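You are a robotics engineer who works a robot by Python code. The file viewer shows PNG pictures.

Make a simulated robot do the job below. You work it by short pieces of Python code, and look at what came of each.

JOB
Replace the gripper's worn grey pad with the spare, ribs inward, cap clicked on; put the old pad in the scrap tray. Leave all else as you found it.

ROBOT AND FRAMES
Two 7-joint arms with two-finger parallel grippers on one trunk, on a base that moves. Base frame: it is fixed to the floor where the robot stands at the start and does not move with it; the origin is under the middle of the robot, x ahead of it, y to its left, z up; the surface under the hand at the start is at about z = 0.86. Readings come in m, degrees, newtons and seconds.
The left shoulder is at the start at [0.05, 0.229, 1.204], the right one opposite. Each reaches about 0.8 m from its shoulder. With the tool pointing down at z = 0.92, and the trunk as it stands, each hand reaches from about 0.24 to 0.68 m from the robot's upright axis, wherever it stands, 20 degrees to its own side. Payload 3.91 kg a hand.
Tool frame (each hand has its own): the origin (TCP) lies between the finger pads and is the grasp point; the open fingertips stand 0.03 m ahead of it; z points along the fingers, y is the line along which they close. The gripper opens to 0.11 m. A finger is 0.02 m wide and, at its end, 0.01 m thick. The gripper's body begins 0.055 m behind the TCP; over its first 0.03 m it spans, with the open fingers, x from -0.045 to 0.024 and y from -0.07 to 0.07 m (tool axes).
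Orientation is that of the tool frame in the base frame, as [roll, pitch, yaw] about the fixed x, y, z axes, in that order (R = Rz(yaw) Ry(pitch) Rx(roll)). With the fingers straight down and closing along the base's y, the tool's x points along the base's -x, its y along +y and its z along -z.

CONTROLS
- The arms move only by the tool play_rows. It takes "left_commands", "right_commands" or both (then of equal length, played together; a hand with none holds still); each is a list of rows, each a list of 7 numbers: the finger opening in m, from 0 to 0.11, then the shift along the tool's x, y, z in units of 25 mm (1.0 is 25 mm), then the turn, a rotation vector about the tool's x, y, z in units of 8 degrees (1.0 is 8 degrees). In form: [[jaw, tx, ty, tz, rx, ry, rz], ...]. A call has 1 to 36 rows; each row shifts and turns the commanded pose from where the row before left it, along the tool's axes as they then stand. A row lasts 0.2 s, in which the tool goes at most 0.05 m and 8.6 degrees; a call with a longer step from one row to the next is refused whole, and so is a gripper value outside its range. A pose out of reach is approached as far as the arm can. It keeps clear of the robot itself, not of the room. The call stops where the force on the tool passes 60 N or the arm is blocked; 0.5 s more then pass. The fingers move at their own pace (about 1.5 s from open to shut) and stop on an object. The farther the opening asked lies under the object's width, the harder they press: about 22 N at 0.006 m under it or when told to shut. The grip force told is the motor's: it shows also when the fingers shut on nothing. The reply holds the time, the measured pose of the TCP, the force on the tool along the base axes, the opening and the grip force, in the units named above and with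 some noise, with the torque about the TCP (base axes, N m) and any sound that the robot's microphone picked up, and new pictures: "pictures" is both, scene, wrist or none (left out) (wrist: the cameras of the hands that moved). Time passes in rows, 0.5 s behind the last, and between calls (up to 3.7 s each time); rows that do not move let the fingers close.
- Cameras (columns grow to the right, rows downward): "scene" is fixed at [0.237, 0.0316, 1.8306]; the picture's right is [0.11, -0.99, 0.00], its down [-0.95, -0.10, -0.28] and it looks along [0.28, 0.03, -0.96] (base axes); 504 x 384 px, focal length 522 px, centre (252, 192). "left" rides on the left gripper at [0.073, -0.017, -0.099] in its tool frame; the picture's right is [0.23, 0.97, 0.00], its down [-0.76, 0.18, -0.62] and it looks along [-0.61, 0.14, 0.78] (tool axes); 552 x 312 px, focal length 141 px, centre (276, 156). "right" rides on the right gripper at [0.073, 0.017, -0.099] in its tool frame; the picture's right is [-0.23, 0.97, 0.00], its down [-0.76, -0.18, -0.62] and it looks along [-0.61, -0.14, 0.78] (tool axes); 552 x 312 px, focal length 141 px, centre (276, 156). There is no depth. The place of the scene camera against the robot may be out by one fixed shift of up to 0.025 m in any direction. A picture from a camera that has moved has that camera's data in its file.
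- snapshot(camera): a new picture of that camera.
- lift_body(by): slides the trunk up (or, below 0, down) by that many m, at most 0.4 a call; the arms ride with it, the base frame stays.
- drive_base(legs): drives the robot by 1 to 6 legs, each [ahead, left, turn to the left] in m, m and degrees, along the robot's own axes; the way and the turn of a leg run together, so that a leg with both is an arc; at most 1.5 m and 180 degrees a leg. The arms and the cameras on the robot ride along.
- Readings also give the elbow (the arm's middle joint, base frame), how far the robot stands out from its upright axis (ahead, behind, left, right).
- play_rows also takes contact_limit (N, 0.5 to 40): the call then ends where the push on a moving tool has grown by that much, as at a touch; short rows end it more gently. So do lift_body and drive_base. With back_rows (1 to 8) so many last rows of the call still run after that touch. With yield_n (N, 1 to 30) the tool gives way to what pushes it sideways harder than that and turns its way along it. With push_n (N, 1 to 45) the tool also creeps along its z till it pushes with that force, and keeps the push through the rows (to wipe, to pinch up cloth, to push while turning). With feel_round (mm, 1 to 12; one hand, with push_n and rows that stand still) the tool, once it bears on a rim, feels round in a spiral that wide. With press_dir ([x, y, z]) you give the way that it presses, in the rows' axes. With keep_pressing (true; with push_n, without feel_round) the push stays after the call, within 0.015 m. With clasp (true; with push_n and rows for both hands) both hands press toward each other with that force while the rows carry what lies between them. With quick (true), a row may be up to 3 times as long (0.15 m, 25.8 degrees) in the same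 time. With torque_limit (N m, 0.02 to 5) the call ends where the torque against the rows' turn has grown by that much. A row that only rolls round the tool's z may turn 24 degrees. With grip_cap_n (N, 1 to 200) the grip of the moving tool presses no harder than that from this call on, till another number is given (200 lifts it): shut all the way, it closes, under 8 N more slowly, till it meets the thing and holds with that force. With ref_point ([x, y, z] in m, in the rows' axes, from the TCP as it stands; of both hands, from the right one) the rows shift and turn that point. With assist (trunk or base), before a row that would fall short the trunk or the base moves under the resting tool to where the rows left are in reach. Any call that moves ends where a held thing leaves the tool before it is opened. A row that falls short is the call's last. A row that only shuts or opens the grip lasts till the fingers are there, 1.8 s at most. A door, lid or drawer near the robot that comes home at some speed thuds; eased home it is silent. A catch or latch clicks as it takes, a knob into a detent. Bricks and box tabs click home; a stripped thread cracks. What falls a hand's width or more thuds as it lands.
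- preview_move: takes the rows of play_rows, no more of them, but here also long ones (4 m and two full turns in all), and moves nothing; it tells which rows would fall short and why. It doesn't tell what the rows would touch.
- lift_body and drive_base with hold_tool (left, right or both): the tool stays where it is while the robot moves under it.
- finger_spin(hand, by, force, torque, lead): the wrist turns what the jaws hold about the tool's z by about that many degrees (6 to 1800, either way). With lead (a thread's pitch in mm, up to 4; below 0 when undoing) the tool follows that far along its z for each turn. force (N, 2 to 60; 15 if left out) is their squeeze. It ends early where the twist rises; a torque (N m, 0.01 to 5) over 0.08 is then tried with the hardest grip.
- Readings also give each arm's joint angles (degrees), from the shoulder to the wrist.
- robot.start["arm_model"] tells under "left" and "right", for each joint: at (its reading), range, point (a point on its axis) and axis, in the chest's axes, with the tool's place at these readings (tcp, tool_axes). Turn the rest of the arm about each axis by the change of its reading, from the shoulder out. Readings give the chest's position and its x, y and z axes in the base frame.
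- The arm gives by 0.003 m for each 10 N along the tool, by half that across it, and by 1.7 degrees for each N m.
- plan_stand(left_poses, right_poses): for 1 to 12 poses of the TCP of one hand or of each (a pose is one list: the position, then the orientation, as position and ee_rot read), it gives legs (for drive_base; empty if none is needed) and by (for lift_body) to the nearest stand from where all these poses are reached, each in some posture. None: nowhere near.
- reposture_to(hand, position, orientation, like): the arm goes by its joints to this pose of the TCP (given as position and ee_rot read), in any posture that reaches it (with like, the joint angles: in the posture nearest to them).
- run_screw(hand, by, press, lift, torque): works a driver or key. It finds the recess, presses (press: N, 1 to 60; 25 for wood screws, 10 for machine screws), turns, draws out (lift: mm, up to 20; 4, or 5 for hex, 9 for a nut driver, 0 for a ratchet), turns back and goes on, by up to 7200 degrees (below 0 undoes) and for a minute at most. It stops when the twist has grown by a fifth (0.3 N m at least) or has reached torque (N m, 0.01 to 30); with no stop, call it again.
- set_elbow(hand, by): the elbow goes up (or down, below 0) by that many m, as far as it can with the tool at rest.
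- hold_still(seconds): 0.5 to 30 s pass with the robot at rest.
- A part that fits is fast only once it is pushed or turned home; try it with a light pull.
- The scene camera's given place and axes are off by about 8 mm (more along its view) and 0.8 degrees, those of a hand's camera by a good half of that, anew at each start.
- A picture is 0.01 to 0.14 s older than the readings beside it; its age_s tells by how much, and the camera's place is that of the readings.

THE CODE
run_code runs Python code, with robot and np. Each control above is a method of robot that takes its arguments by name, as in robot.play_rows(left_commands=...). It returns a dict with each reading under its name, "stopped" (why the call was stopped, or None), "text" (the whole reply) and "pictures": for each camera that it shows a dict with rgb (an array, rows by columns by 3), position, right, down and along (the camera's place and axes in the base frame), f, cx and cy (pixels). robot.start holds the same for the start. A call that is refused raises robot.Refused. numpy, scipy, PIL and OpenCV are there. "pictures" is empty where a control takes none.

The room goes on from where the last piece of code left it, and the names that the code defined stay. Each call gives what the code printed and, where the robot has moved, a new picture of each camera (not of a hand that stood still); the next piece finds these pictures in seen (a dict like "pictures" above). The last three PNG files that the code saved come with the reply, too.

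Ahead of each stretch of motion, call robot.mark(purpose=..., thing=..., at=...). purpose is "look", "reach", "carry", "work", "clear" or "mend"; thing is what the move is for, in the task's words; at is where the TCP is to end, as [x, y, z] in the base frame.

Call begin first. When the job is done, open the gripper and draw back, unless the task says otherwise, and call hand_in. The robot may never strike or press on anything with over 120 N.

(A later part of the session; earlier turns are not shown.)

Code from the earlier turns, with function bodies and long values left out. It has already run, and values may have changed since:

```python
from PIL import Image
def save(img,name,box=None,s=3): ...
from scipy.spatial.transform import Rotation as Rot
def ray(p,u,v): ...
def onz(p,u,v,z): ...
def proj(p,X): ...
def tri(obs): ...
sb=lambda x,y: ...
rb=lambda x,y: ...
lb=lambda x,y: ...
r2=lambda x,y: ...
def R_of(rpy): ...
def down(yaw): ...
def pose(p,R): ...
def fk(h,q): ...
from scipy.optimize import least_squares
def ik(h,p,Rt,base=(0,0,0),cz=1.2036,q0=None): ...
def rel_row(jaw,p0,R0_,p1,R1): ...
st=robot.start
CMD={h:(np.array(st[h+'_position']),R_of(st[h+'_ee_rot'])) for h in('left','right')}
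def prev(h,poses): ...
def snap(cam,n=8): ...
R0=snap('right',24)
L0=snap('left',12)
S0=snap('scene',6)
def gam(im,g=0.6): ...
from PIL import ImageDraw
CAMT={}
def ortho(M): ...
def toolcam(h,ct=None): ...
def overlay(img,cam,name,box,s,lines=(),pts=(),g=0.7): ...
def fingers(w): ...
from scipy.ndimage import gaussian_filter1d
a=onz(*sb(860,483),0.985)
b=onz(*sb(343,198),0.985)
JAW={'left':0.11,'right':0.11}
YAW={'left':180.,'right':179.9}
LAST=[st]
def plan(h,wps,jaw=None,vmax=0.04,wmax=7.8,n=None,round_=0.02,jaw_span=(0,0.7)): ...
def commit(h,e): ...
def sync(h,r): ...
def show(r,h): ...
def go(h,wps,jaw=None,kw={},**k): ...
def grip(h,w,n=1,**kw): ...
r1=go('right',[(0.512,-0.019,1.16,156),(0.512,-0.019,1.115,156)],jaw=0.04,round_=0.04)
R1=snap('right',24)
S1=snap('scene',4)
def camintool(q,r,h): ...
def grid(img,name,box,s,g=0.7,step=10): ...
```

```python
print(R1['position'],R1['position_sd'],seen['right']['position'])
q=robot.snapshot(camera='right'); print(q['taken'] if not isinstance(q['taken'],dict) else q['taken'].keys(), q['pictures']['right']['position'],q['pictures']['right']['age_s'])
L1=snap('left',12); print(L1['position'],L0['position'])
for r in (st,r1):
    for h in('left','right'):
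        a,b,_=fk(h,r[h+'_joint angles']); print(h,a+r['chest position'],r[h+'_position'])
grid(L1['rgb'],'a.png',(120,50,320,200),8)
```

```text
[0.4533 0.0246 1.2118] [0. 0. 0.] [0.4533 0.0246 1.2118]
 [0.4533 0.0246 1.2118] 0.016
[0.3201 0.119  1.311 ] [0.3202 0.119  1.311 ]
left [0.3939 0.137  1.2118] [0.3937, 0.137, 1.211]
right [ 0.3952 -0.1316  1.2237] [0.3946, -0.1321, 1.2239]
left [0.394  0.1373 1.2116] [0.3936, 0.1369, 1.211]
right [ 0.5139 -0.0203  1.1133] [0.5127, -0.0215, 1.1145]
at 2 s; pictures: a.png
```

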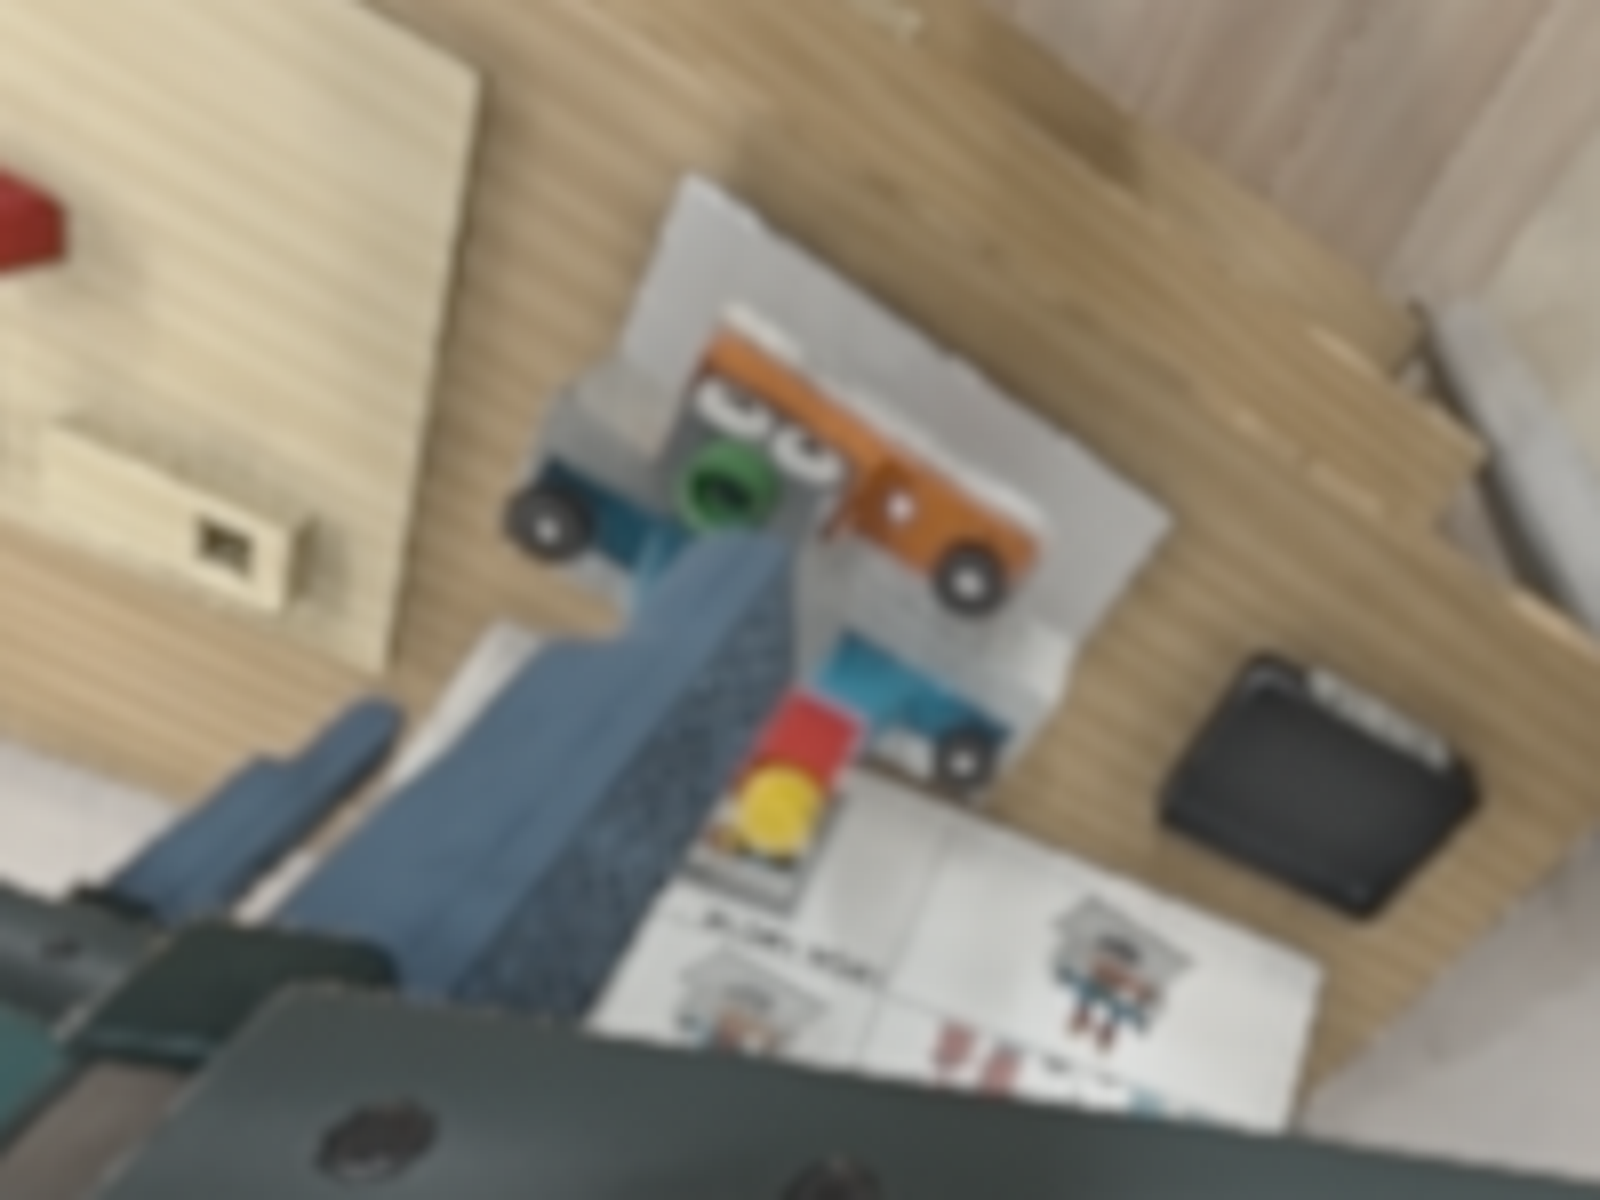

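```python
NOM={'right':(np.array([0.0735,0.0172,-0.0992]),None),'left':(np.array([0.0735,-0.0172,-0.0992]),None)}
Ml=CAMT['left'][1]; Mr=ortho(np.array([[-0.2283,-0.7615,-0.6066],[0.9736,-0.1785,-0.1423],[0,-0.6231,0.7822]])); Ml=ortho(np.array([[0.2283,-0.7615,-0.6066],[0.9736,0.1785,0.1423],[0,-0.6231,0.7822]]))
NOM={'right':(NOM['right'][0],Mr),'left':(NOM['left'][0],Ml)}
V={'S':('scene',S0),'R0':('right',R0),'R1':('right',R1),'L0':('left',L0)}
def C(v,x0,y0,s): return lambda x,y:(v,x0+x/s,y0+y/s)
sb=C('S',200,125,7); s3=C('S',0,0,3); s16=C('S',255,135,16); s30=C('S',410,210,30)
rb=C('R0',130,50,5); r2=C('R0',285,70,10); r3=C('R0',0,0,3); r16=C('R0',205,100,16); ra=C('R0',160,125,12); rbb=C('R0',315,100,11)
lb=C('L0',50,40,6); l8=C('L0',120,50,8); l8b=C('L0',150,100,8)
qa=C('R1',230,15,12); qb=C('R1',40,55,7); q8=C('R1',200,50,8)
OBS={
'plateFR':[sb(755,898),r2(217,92),l8(690,172),qa(86,485)],
'plateFL':[l8(1177,520),qa(1320,117)],
'knobR':[s16(1087,942),r2(287,520),l8(546,527),qa(316,1143)],
'knobF':[sb(327,467),r2(808,372),l8(968,584),qa(1108,383)],
'knobL':[sb(343,196),l8(962,765),qa(1378,897)],
'capL':[s16(311,259),l8(776,818),qa(1163,1188)],
'capR':[s16(771,510),qa(655,1298)],
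'green':[sb(580,569),r2(607,363),l8(718,494),qa(516,570)],
'holeO':[sb(426,545),l8(899,507),qa(837,440)],
'bodyFL':[sb(224,290),r2(860,488),qa(1462,580)],
'matFL':[s3(1027,794),rb(768,147),l8(482,70),qb(1205,115)],
'matBL':[s3(1171,435),r16(1135,815),l8(385,673)],
'matFR':[rb(48,75),qb(322,497)],
'matBR':[ra(160,220),qb(851,912)],
'tabFR':[r3(310,125),qb(95,450)],
'hole2':[r16(408,641),lb(301,342),qb(1136,772)],
'hole1':[r16(938,680),l8(225,545)],
'sheetR':[s3(1088,482),r2(22,705),l8(497,620),q8(513,744)],
'sheetL':[s3(505,258),r2(1083,757),l8(1325,968)],
'spHole':[s30(742,530),r16(567,342),lb(372,236),qb(1076,615)],
}
# tool-fixed: screws (pairs), finger edge points (side, width, edge)
SCR={'right':[(178.0,212.0),(216.67,206.9),(327.0,192.1),(380.9,184.8)],'left':[l8b(137,741)[1:],l8b(592,799)[1:],(338.3,216.2),(378.5,220.3)]}
EDG={'right':[(-1,.11,'far',ra(872,335)),(-1,.11,'far',ra(690,810)),(1,.11,'far',rbb(255,475)),(1,.11,'far',rbb(445,780)),
 (-1,.11,'near',ra(765,205)),(-1,.11,'near',ra(425,845)),(1,.11,'near',rbb(630,755)),
 (-1,.11,'tip',ra(805,195)),(-1,.11,'tip',ra(865,300)),(1,.11,'tip',rbb(190,230)),(1,.11,'tip',rbb(195,335)),
 (-1,.0403,'far',q8(494,790)),(-1,.0403,'far',q8(458,1085)),(-1,.0403,'near',q8(365,1090)),(1,.0403,'far',q8(790,730)),(1,.0403,'far',q8(857,1030))],
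 'left':[(-1,.1103,'far',l8b(520,335)),(-1,.1103,'far',l8b(348,620)),(-1,.1103,'near',l8b(215,590)),(-1,.1103,'tip',l8b(553,190)),(-1,.1103,'tip',l8b(553,260)),
 (1,.1103,'far',l8b(1372,470)),(1,.1103,'far',l8b(1505,790)),(1,.1103,'near',l8b(1680,805)),(1,.1103,'near',l8b(1445,375)),(1,.1103,'tip',l8b(1415,355)),(1,.1103,'tip',l8b(1375,425))]}
def basepose(q): return np.array(q['position']),ortho(np.array([q['right'],q['down'],q['along']]).T)
def mk(t,M,q): return dict(position=t,right=M[:,0],down=M[:,1],along=M[:,2],f=q['f'],cx=q['cx'],cy=q['cy'],rgb=q.get('rgb'))
def app(t,M,d): return t+M@d[:3],M@Rot.from_rotvec(d[3:]).as_matrix()
def BA(verbose=True,sv=(0.0007,0.15),extra=None):
    global CAL,VC,PT,TC
    names=list(OBS); vs=[v for v in V if v!='S']; cams=['scene','right','left']
    X0=[tri([(V[v][1],u,w) for v,u,w in OBS[n]])[0] for n in names]
    x0=np.r_[np.zeros(18+6*len(vs)),[0.024,-0.05,0.022,0.045],np.ravel(X0)]
    def un(x):
        cal={c:x[6*i:6*i+6] for i,c in enumerate(cams)}; vc={}
        for v,(c,q) in V.items():
            t,M=basepose(q)
            if v!='S': i=18+6*vs.index(v); t,M=app(t,M,x[i:i+6])
            vc[v]=mk(*app(t,M,cal[c]),q)
        k=18+6*len(vs); return cal,vc,x[k:k+4],dict(zip(names,x[k+4:].reshape(-1,3)))
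    def f(x,rep=False):
        cal,vc,sc,pt=un(x); res=[]
        for n in names:
            e=[proj(vc[v],pt[n])-[u,w] for v,u,w in OBS[n]]; res+=list(np.ravel(e)/0.35)
            if rep: print(n,pt[n],np.round(np.abs(e).max(1),1))
        for h in('right','left'):
            tc=toolcam(h,app(*NOM[h],cal[h])); e1=[];e2=[]
            for y,uv in zip((-sc[3],-sc[2],sc[2],sc[3]),SCR[h]): e1+=list(proj(tc,[sc[0],y,sc[1]])-uv)
            for s,w,k,(v,u,vv) in EDG[h]:
                y=s*w/2; A,B={'far':((-.0097,y,-.03),(-.0097,y,.03)),'near':((.0093,y,-.03),(.0093,y,.03)),'tip':((-.01,y,.0297),(.01,y,.0297))}[k]
                a,b=proj(tc,A),proj(tc,B); d=(b-a)/np.linalg.norm(b-a); e2.append(d[0]*(vv-a[1])-d[1]*(u-a[0]))
            res+=list(np.array(e1)/0.5)+list(np.array(e2)/0.6)
            if rep: print(h,np.round(e1,1),np.round(e2,1),sc,tc['position'],np.degrees(cal[h][3:]))
            res+=list(cal[h][:3]/0.004)+list(cal[h][3:]/np.radians(0.5))
        res+=list(cal['scene'][:3]/0.012)+list(cal['scene'][3:]/np.radians(0.8))
        for i in range(len(vs)):
            d=x[18+6*i:24+6*i]; res+=list(d[:3]/sv[0])+list(d[3:]/np.radians(sv[1]))
            if rep: print(vs[i],np.round(basepose(V[vs[i]][1])[1]@d[:3]*1000,1),np.round(np.degrees(d[3:]),2))
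        res+=[(pt['capL'][2]-pt['capR'][2])/0.0005,(pt['knobL'][2]-pt['knobR'][2])/0.001]+[(pt[k][2]-pt['matFL'][2])/0.0005 for k in('matBL','matFR','matBR')]
        if extra: res+=extra(pt)
        return np.array(res)
    s=least_squares(f,x0,loss='soft_l1',x_scale=0.001)
    CAL,VC,_,PT=un(s.x); TC={h:toolcam(h,app(*NOM[h],CAL[h])) for h in('left','right')}
    if verbose: f(s.x,True); print('scene',CAL['scene'],s.cost)
def toolpose(v):
    h=V[v][0]; t,M=basepose(VC[v]); tt,Mt=basepose(TC[h]); R=M@Mt.T; return t-R@tt,Rot.from_matrix(R)
BA()
p,R=toolpose('R1'); print(p,R.as_euler('xyz',degrees=True),'cap in tool',R.inv().apply(PT['capR']-p))
for a,b in(('capL','capR'),('knobL','knobR'),('plateFL','plateFR')):
    d=PT[a]-PT[b]; print(np.degrees(np.arctan2(d[0],d[1])),np.linalg.norm(d))
```

```text
plateFR [ 0.4178 -0.0505  0.8632] [0.1 0.2 0.1 0. ]
plateFL [0.4999 0.1336 0.8579] [0.6 0.2]
knobR [ 0.5017 -0.058   0.9725] [0.2 0.2 0.2 0. ]
knobF [0.4911 0.0706 0.9726] [0.3 0.1 0.1 0.2]
knobL [0.5614 0.0749 0.9727] [0.1 0.4 0.1]
capL [0.543  0.0319 1.0423] [0.2 0.2 0.2]
capR [ 0.5215 -0.0165  1.0424] [0.2 0.2]
green [0.4628 0.0087 1.0064] [0.1 0.3 0.7 0.4]
holeO [0.4787 0.045  0.9562] [0.2 0.3 0.1]
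bodyFL [0.542  0.1035 0.9471] [0.3 0.2 0.1]
matFL [ 0.4041 -0.1156  0.8603] [0.2 0.1 0.1 0.3]
matBL [ 0.6519 -0.1966  0.8604] [0.1 0.1 0.2]
matFR [ 0.2776 -0.4966  0.8604] [0.2 0.1]
matBR [ 0.5239 -0.5795  0.8604] [0.1 0.1]
tabFR [ 0.2126 -0.5568  0.8495] [0.2 0.2]
hole2 [ 0.5494 -0.3434  0.8825] [0.2 0.1 0.2]
hole1 [ 0.5868 -0.2281  0.8844] [0. 0.]
sheetR [ 0.6121 -0.1431  0.8618] [0.1 0.  0.1 0.1]
sheetL [0.7326 0.2615 0.8594] [0.1 0.1 0.3]
spHole [ 0.4828 -0.2724  0.9   ] [0.1 0.4 0.2 0.1]
right [ 0.2  0.2  0.3  0.  -0.  -0.1  0.  -0.1] [-0.2  0.4  0.   0.1 -0.1  0.1 -0.4  0.1  0.5 -0.1  0.5 -0.3  0.3  0.6 -0.  -0.2] [ 0.0225 -0.0621  0.0249  0.0455] [ 0.074   0.0153 -0.0984] [-0.0427 -0.0624 -0.1654]
left [ 0.1 -0.  -0.1  0.2  0.2 -1.   0.3  0.2] [-0.6  0.   0.3  0.  -0.1  0.1  0.6  0.4  0.   0.4  0.2] [ 0.0225 -0.0621  0.0249  0.0455] [ 0.074  -0.0159 -0.0951] [ 0.3665  0.1104 -0.039 ]
R0 [ 0.1 -0.1  0. ] [ 0.05 -0.04  0.05]
R1 [-0.2 -0.3  0.2] [-0.05  0.07  0.01]
L0 [ 0.1  0.4 -0.2] [0.05 0.09 0.01]
scene [-0.0035  0.0004  0.0064  0.0078  0.0005 -0.0029] 19.023126408923915
[ 0.5129 -0.0211  1.1124] [179.9286  -0.228  155.9871] cap in tool [-0.0063  0.0075  0.0701]
23.866906805183156 0.05300201297494922
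24.160513006737432 0.14568995603328527
24.052716649025538 0.20166765231628034
at 2 s; pictures: none, as the robot has not moved
```

```python
def circ(c,r,n=40): t=np.linspace(0,2*np.pi,n); return np.array(c)+np.c_[r*np.cos(t),r*np.sin(t),0*t]
def axes(deg): a=np.radians(deg); return np.array([np.cos(a),np.sin(a),0]),np.array([-np.sin(a),np.cos(a),0])
Z=np.array([0,0,1.])
def boxl(c,deg,x0,x1,hw,z0,z1):
    ex,ey=axes(deg); c=np.array([c[0],c[1],0]); P=[c+ex*a+ey*b for a,b in((x0,-hw),(x1,-hw),(x1,hw),(x0,hw),(x0,-hw))]
    return [[p+Z*z0 for p in P],[p+Z*z1 for p in P]]+[[p+Z*z0,p+Z*z1] for p in P[:4]]
MY=65.95; ex,ey=axes(MY)
def T(*o): return tri([(VC[v],u,w) for v,u,w in o])
def mod(X,c='capR'): d=X-PT[c]; return np.round(np.array([d@ex,d@ey,d[2]])*1000,1)
for nm,o in dict(Ltop_out=(s16(162,375),qa(1216,1012)),Lbot_out=(s16(152,470),qa(1134,917)),Rtop_out=(s16(787,688),qa(553,1155)),Rbot_out=(s16(745,797),qa(555,1066))).items():
    X,e=T(*o); print(nm,X,mod(X,'cap'+nm[0]),e)
L=[]
for c,a in((PT['capR'],MY),(PT['capL'],MY+180)):
    L+=[circ(c,0.0098),circ(c-Z*0.013,0.0098)]+boxl(c,a,-0.009,0.014,0.012,c[2]-0.054,c[2]-0.014)
overlay(R1['rgb'],VC['R1'],'a.png',(265,82,345,137),20,L)
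overlay(S0['rgb'],VC['S'],'b.png',(258,140,320,192),22,L)
```

```text
Ltop_out [0.5312 0.0447 1.038 ] [ 6.8 16.  -4.3] [array([ 0.4, -0.4]), array([ 0.2, -0.9])]
Lbot_out [0.5344 0.0457 0.9982] [  9.1  13.4 -44.1] [array([-0.,  0.]), array([0., 0.])]
Rtop_out [ 0.5091 -0.0207  1.0225] [ -8.9   9.7 -19.8] [array([-0.1,  0.3]), array([0.1, 0.3])]
Rbot_out [ 0.5077 -0.0197  0.9934] [ -8.6  11.3 -49. ] [array([ 0.2, -0.3]), array([-0.1, -0.5])]
at 2 s; pictures: a.png, b.png
```

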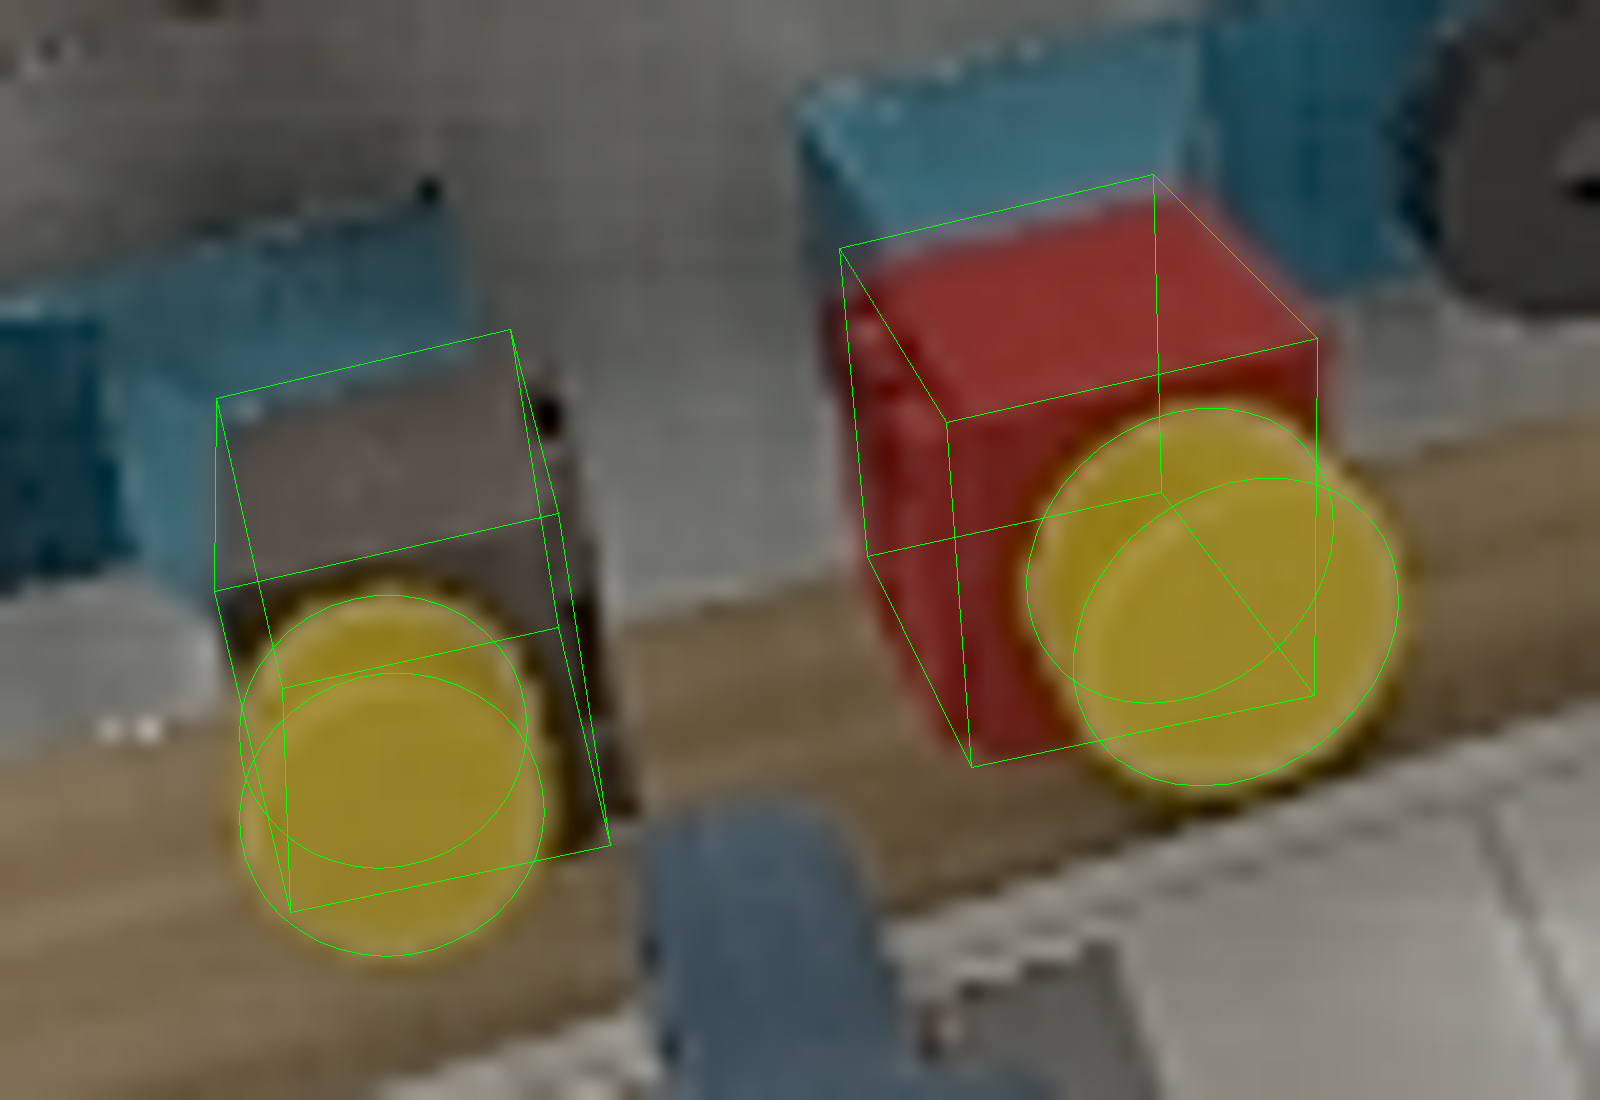

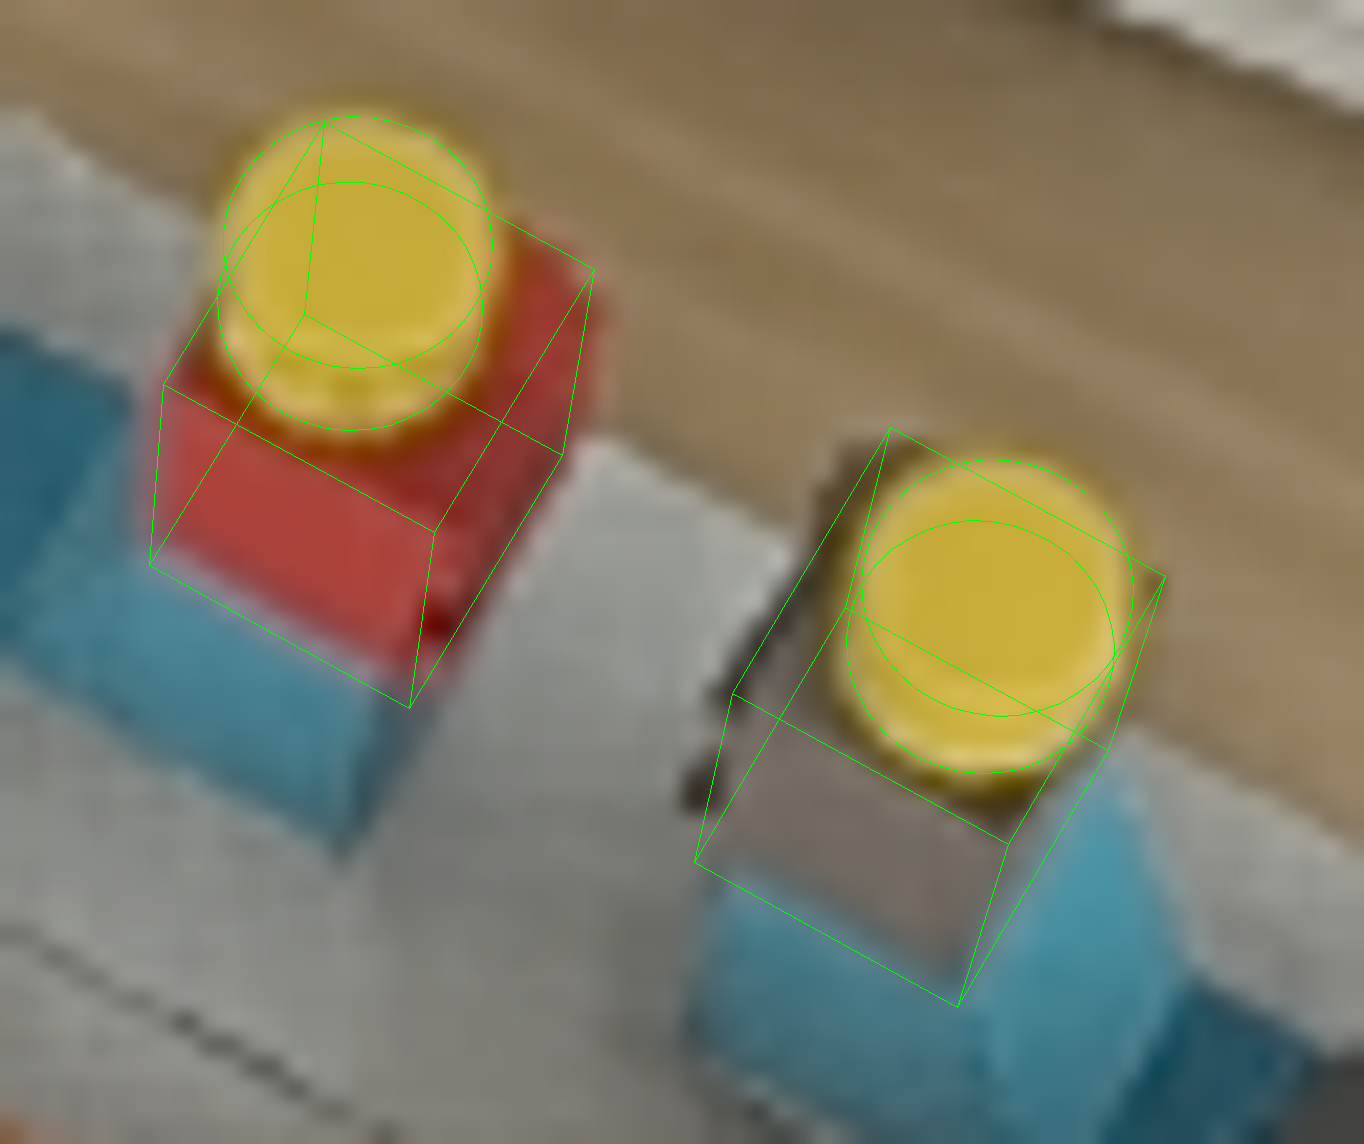

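```python
p,R=toolpose('R1'); CMD['right']=(p,R); YAW['right']=156.
c=PT['capR'].copy()
robot.mark(purpose='reach',thing='cap on the worn grey pad',at=[float(c[0]),float(c[1]),float(c[2]+0.019)])
r2_=go('right',[(c[0],c[1],c[2]+0.045,156),(c[0],c[1],c[2]+0.019,156)],jaw=0.034,vmax=0.016)
R2=snap('right',24); V['R2']=('right',R2); print(camintool(R2,r2_,'right'))
def addview(v):
    VC[v]=mk(*app(*basepose(V[v][1]),CAL[V[v][0]]),V[v][1]); p,R=toolpose(v); print(v,'tool',p,R.as_euler('xyz',degrees=True)); return p,R
p,R=addview('R2')
L=[circ(c,0.01),circ(c-Z*0.014,0.01),circ(PT['capL'],0.01),circ(PT['capL']-Z*0.014,0.01)]+[R.apply(np.array(l))+p for l in fingers(0.034)]
overlay(R2['rgb'],VC['R2'],'a.png',(235,40,385,180),10,L,[PT[k] for k in('knobL','knobR','knobF','holeO','green','bodyFL')])
```

```text
t 3.8 stop None | right [0.52, -0.0138, 1.0636] [-179.7, 0.3, 156.0] cmd [ 0.5215 -0.0165  1.0614] F [0.1, -0.4, 0.0] T [0.0, 0.0, -0.01] w 0.0342 g 0.0 {"right joints allow a turn about the tool's z of": [290.0, -70.0]}
(array([ 0.0733,  0.0183, -0.0976]), array([[-0.2277, -0.7606, -0.608 ],
       [ 0.9737, -0.1789, -0.1409],
       [-0.0016, -0.6241,  0.7813]]))
R2 tool [ 0.5208 -0.0128  1.0621] [-179.7736    0.3953  156.037 ]
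at 4 s; pictures: scene, right, a.png
```

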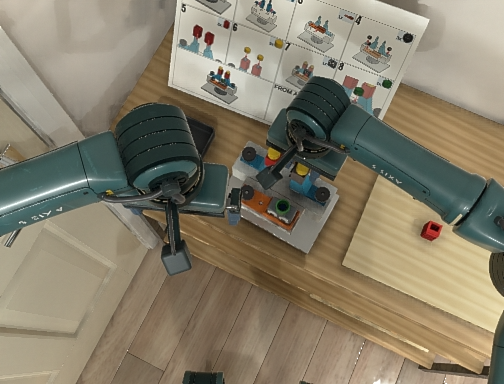

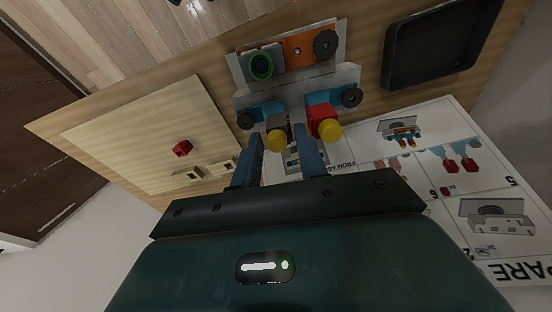

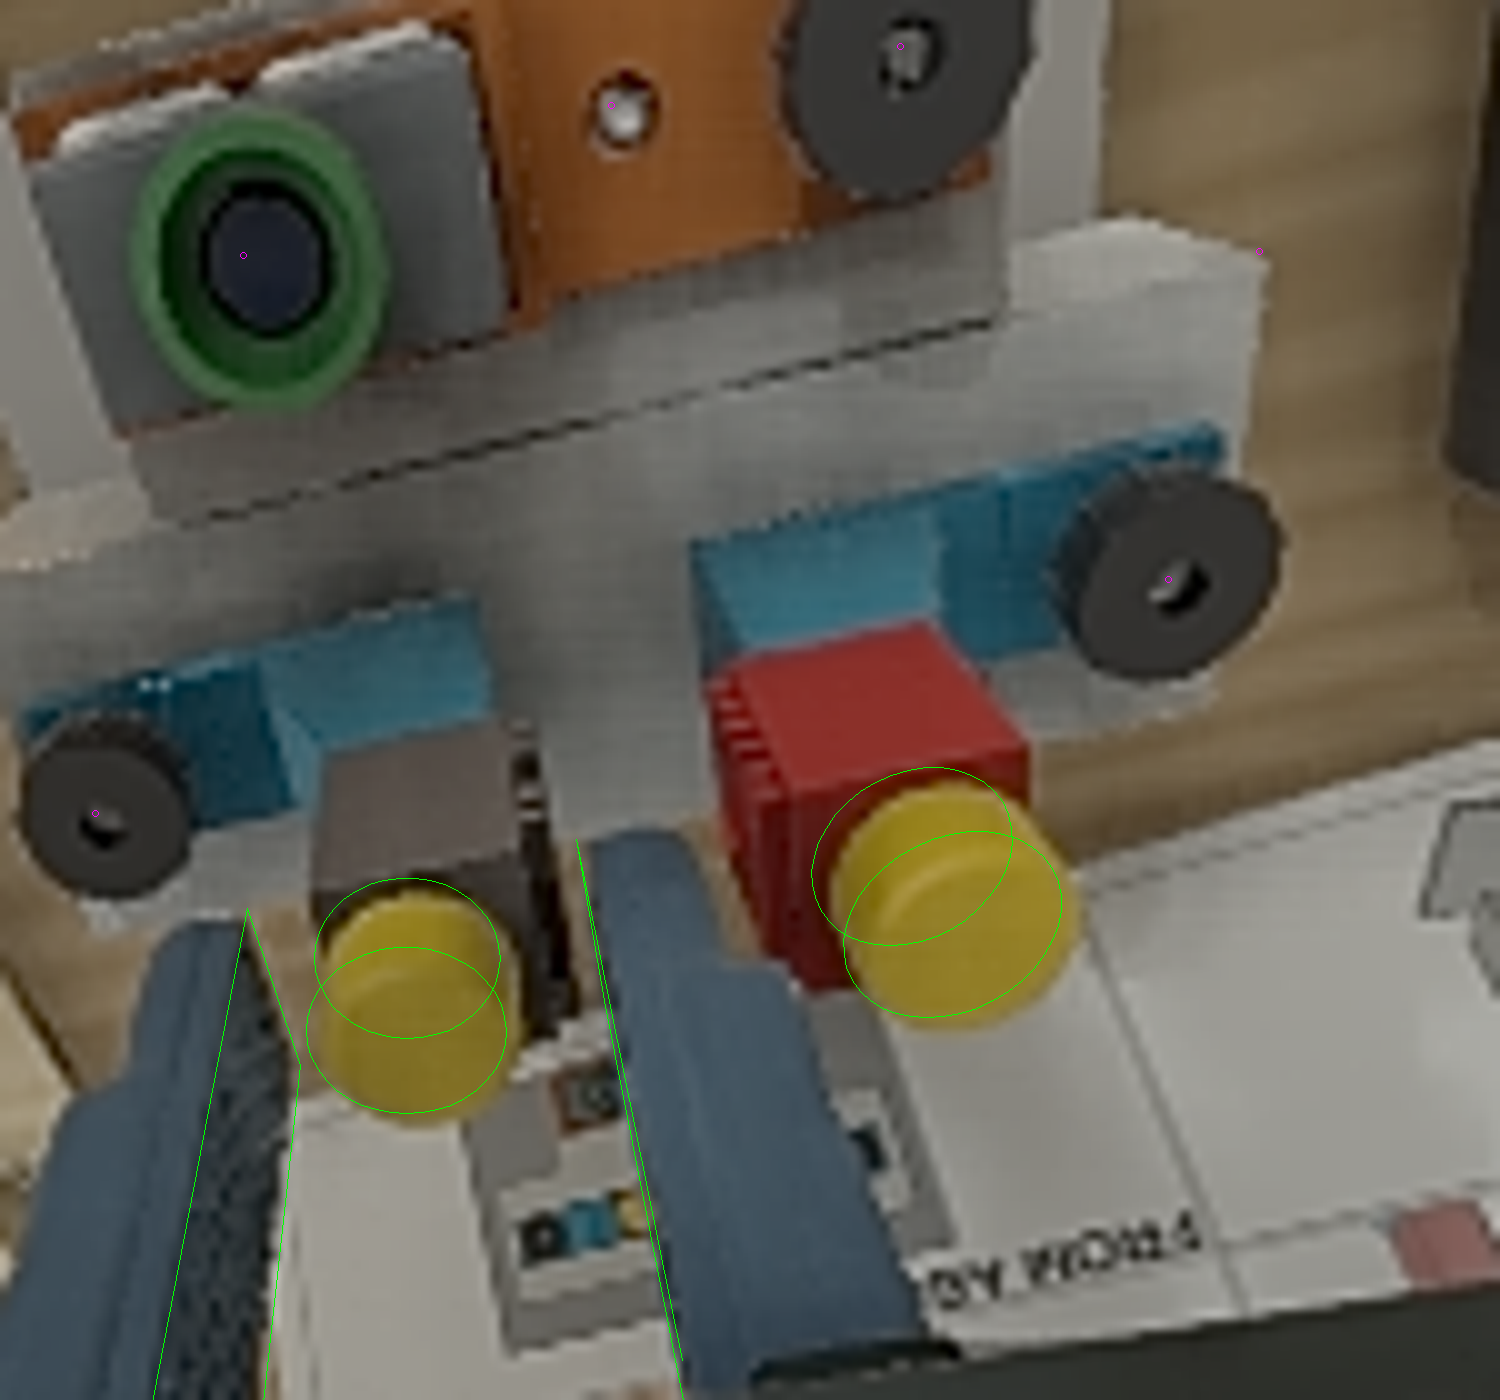

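```python
w=C('R2',235,40,10)
for k,xy in dict(knobR=(102,826),knobL=(1181,589),knobF=(911,53),holeO=(623,110),green=(261,262),capR=(420,1043),capL=(971,939),bodyFL=(1268,258)).items(): OBS[k].append(w(*xy))
grid(R2['rgb'],'a.png',(15,60,245,205),7)
grid(R2['rgb'],'b.png',(215,5,475,125),6)
```

```text
at 4 s; pictures: a.png, b.png
```

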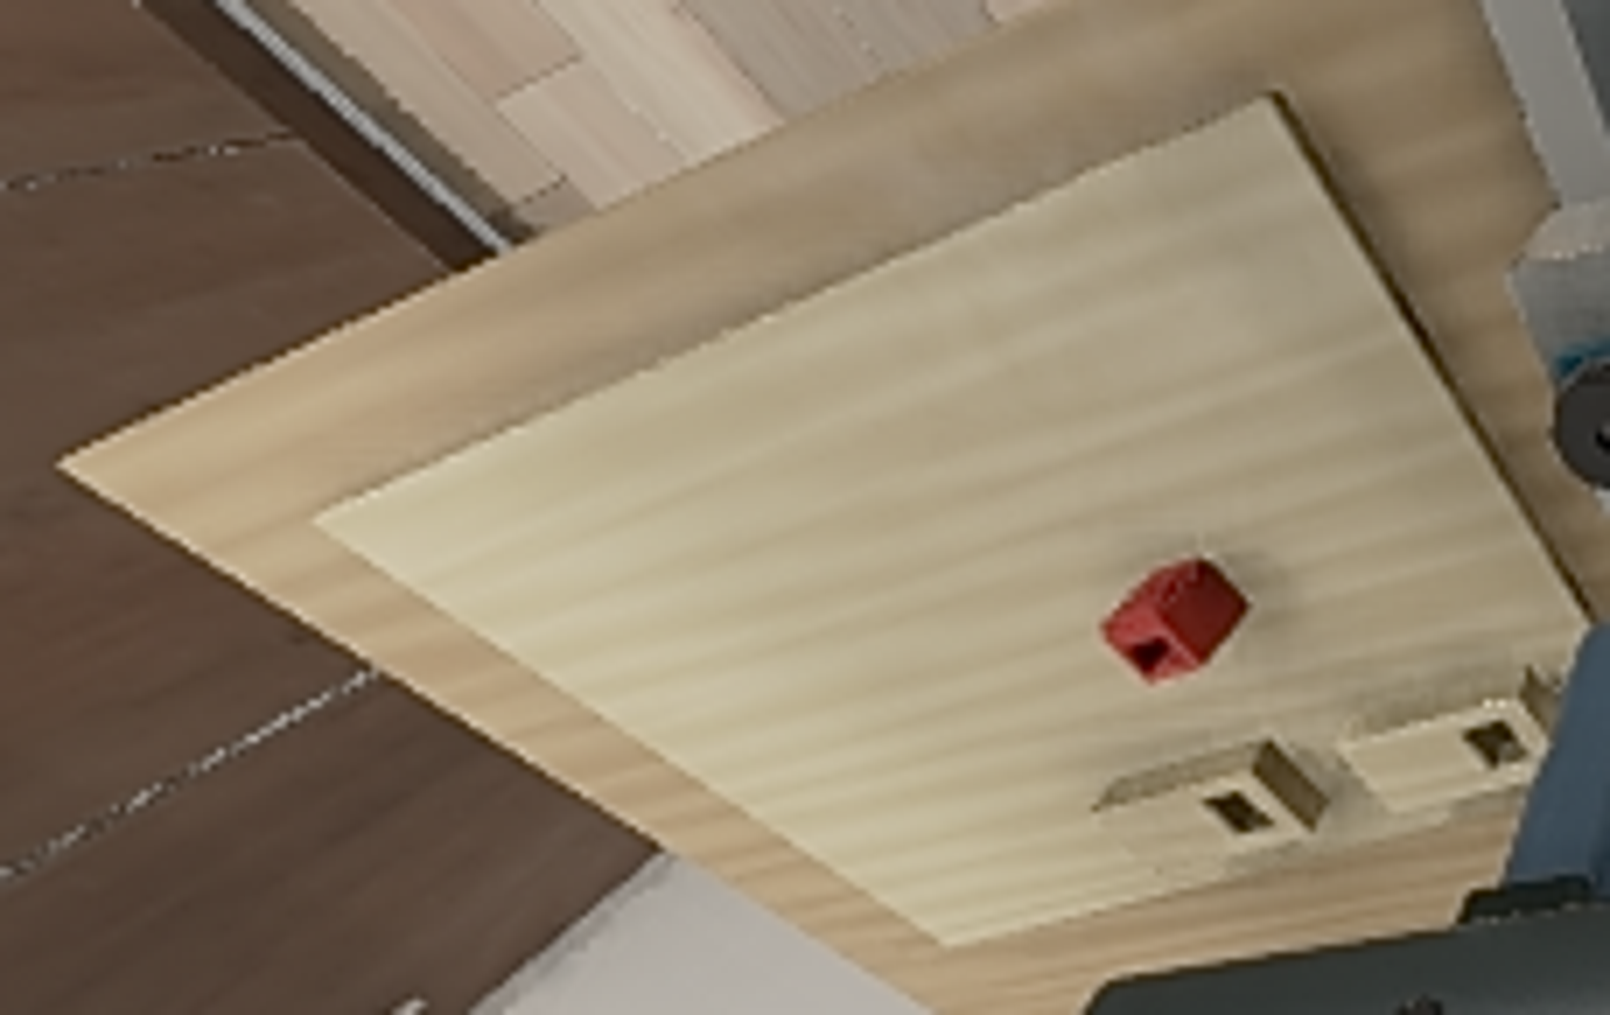

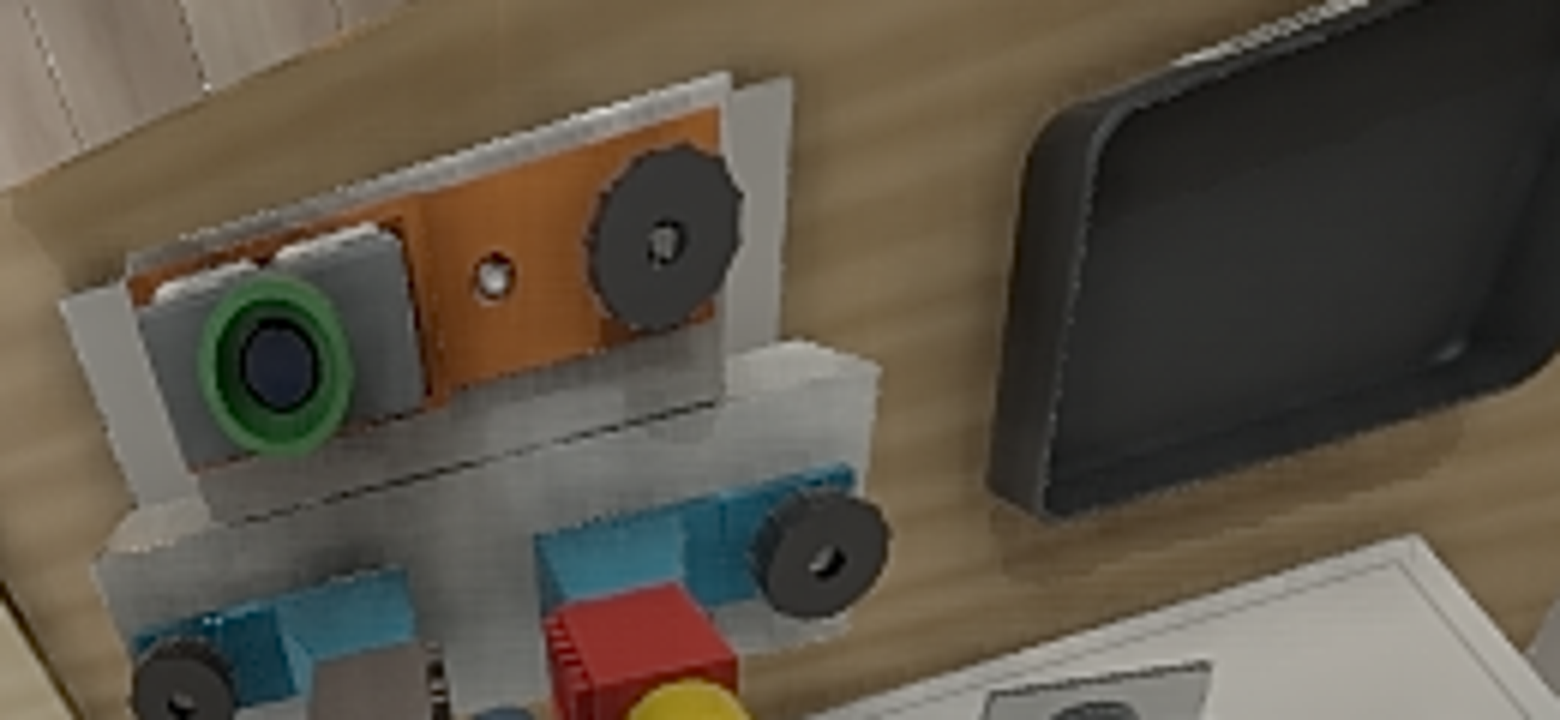

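```python
w=C('R2',15,60,7)
for k,xy in dict(matFL=(1270,93),matFR=(311,519),matBR=(948,947),tabFR=(54,464),hole2=(1239,812),hole1=(1497,743),spHole=(1149,654)).items(): OBS[k].append(w(*xy))
w=C('R2',215,5,6)
for k,xy in dict(plateFR=(59,301),plateFL=(793,77),sheetL=(1418,534)).items(): OBS[k].append(w(*xy))
BA(sv=(0.001,0.2))
for v,r in(('R0',st),('R1',r1),('R2',r2_)):
    p,R=toolpose(v); print(v,p,R.as_euler('xyz',degrees=True),'read',r['right_position'],r['right_ee_rot'])
print('cap in tool',R.inv().apply(PT['capR']-p))
```

```text
plateFR [ 0.4187 -0.0502  0.8629] [0.1 0.2 0.1 0.1 0.1]
plateFL [0.5004 0.1338 0.8598] [0.6 0.4 0.1]
knobR [ 0.5023 -0.0578  0.9734] [0.1 0.2 0.4 0.1 0.4]
knobF [0.4915 0.0707 0.9729] [0.4 0.  0.1 0.1 0.2]
knobL [0.5619 0.0751 0.9736] [0.1 0.3 0.3 0.2]
capL [0.5434 0.0324 1.0429] [0.2 0.3 0.1 0.1]
capR [ 0.5218 -0.0161  1.0429] [0.2 0.3 0.1]
green [0.4635 0.0092 1.006 ] [0.2 0.2 0.9 0.2 0.1]
holeO [0.4792 0.0453 0.957 ] [0.2 0.3 0.1 0.1]
bodyFL [0.5427 0.1037 0.9472] [0.4 0.2 0.1 0.2]
matFL [ 0.4049 -0.1151  0.8603] [0.3 0.1 0.1 0.2 0.2]
matBL [ 0.6531 -0.1965  0.8603] [0.1 0.  0.2]
matFR [ 0.2786 -0.4967  0.8603] [0.1 0.1 0.1]
matBR [ 0.5257 -0.5801  0.8603] [0.  0.3 0.2]
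tabFR [ 0.2139 -0.5561  0.8501] [0.3 0.2 0.1]
hole2 [ 0.551  -0.3443  0.8812] [0.2 0.1 0.2 0.2]
hole1 [ 0.589  -0.2287  0.8822] [0.1 0.3 0.2]
sheetR [ 0.6131 -0.143   0.8619] [0.1 0.1 0.1 0.1]
sheetL [0.7333 0.2613 0.8612] [0.2 0.1 0.4 0.2]
spHole [ 0.4833 -0.2718  0.9007] [0.  0.4 0.3 0.  0.2]
right [ 0.1  0.2  0.4  0.  -0.  -0.1  0.  -0.1] [-0.2  0.4  0.   0.1 -0.   0.  -0.3  0.2  0.5 -0.1  0.5 -0.2  0.3  0.5 -0.  -0.2] [ 0.0226 -0.0621  0.0249  0.0455] [ 0.0741  0.0153 -0.0983] [-0.1084 -0.0256 -0.1595]
left [ 0.1 -0.  -0.1  0.2  0.2 -1.   0.3  0.2] [-0.5  0.   0.2  0.1 -0.1 -0.   0.6  0.4 -0.   0.4  0.2] [ 0.0226 -0.0621  0.0249  0.0455] [ 0.0741 -0.0159 -0.0949] [ 0.2473  0.0788 -0.0505]
R0 [ 0.3 -0.1  0.3] [ 0.03 -0.03  0.05]
R1 [ 0.1 -0.   0.6] [-0.06  0.1   0.01]
L0 [ 0.2  0.5 -0.2] [0.05 0.13 0.02]
R2 [-0.8 -0.6 -0.6] [0.03 0.04 0.06]
scene [-0.0046  0.002   0.0066  0.0105  0.0015 -0.0025] 24.582289060712586
R0 [ 0.3946 -0.1329  1.2238] [179.9435  -0.0751 179.863 ] read [0.3946, -0.1321, 1.2239] [179.9, 0.0, 179.9]
R1 [ 0.5133 -0.0207  1.1129] [179.9107  -0.2201 156.0037] read [0.5127, -0.0215, 1.1145] [180.0, -0.3, 156.0]
R2 [ 0.5201 -0.0133  1.0614] [-179.8423    0.3834  156.0144] read [0.52, -0.0138, 1.0636] [-179.7, 0.3, 156.0]
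cap in tool [-0.0026 -0.0018  0.0185]
at 4 s; pictures: none, as the robot has not moved
```

```python
CMD['right']=(np.array([0.5205,-0.0144,1.064]),R_of([180.07,0.23,156]))
d=PT['capR']-p; tgt=CMD['right'][0]+[d[0],d[1],-0.0005]
rows,e=plan('right',[(*tgt,156)],jaw=0.028,n=2); rows+=[[0.028,0,0,0,0,0,0],[0,0,0,0,0,0,0]]
r3_=robot.play_rows(right_commands=rows); commit('right',e); JAW['right']=0.0; show(r3_,'right')
R3=snap('right',24); V['R3']=('right',R3); p,R=addview('R3'); c=PT['capR']
L=[circ(c,0.01),circ(c-Z*0.014,0.01),circ(PT['capL'],0.01),circ(PT['capL']-Z*0.014,0.01)]+[R.apply(np.array(l))+p for l in fingers(0.02)]
overlay(R3['rgb'],VC['R3'],'a.png',(235,40,385,180),10,L,[PT[k] for k in('knobL','knobR','knobF','holeO','green','bodyFL')])
CAPCMD=CMD['right'][0].copy()
```

```text
t 5.0 stop None | right [0.5229, -0.0139, 1.0633] [179.5, 0.1, 156.0] cmd [ 0.5222 -0.0172  1.0635] F [3.2, 7.2, -0.4] T [0.2, -0.12, -0.01] w 0.0248 g 21.7 {'left_mean force': [0.02, -0.17, -0.11], 'right_mean force': [2.96, 5.58, 0.12], "right joints allow a turn about the tool's z of": [290.0, -70.0]}
R3 tool [ 0.5239 -0.0157  1.063 ] [179.5074   0.0463 156.085 ]
at 5 s; pictures: scene, right, a.png
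```

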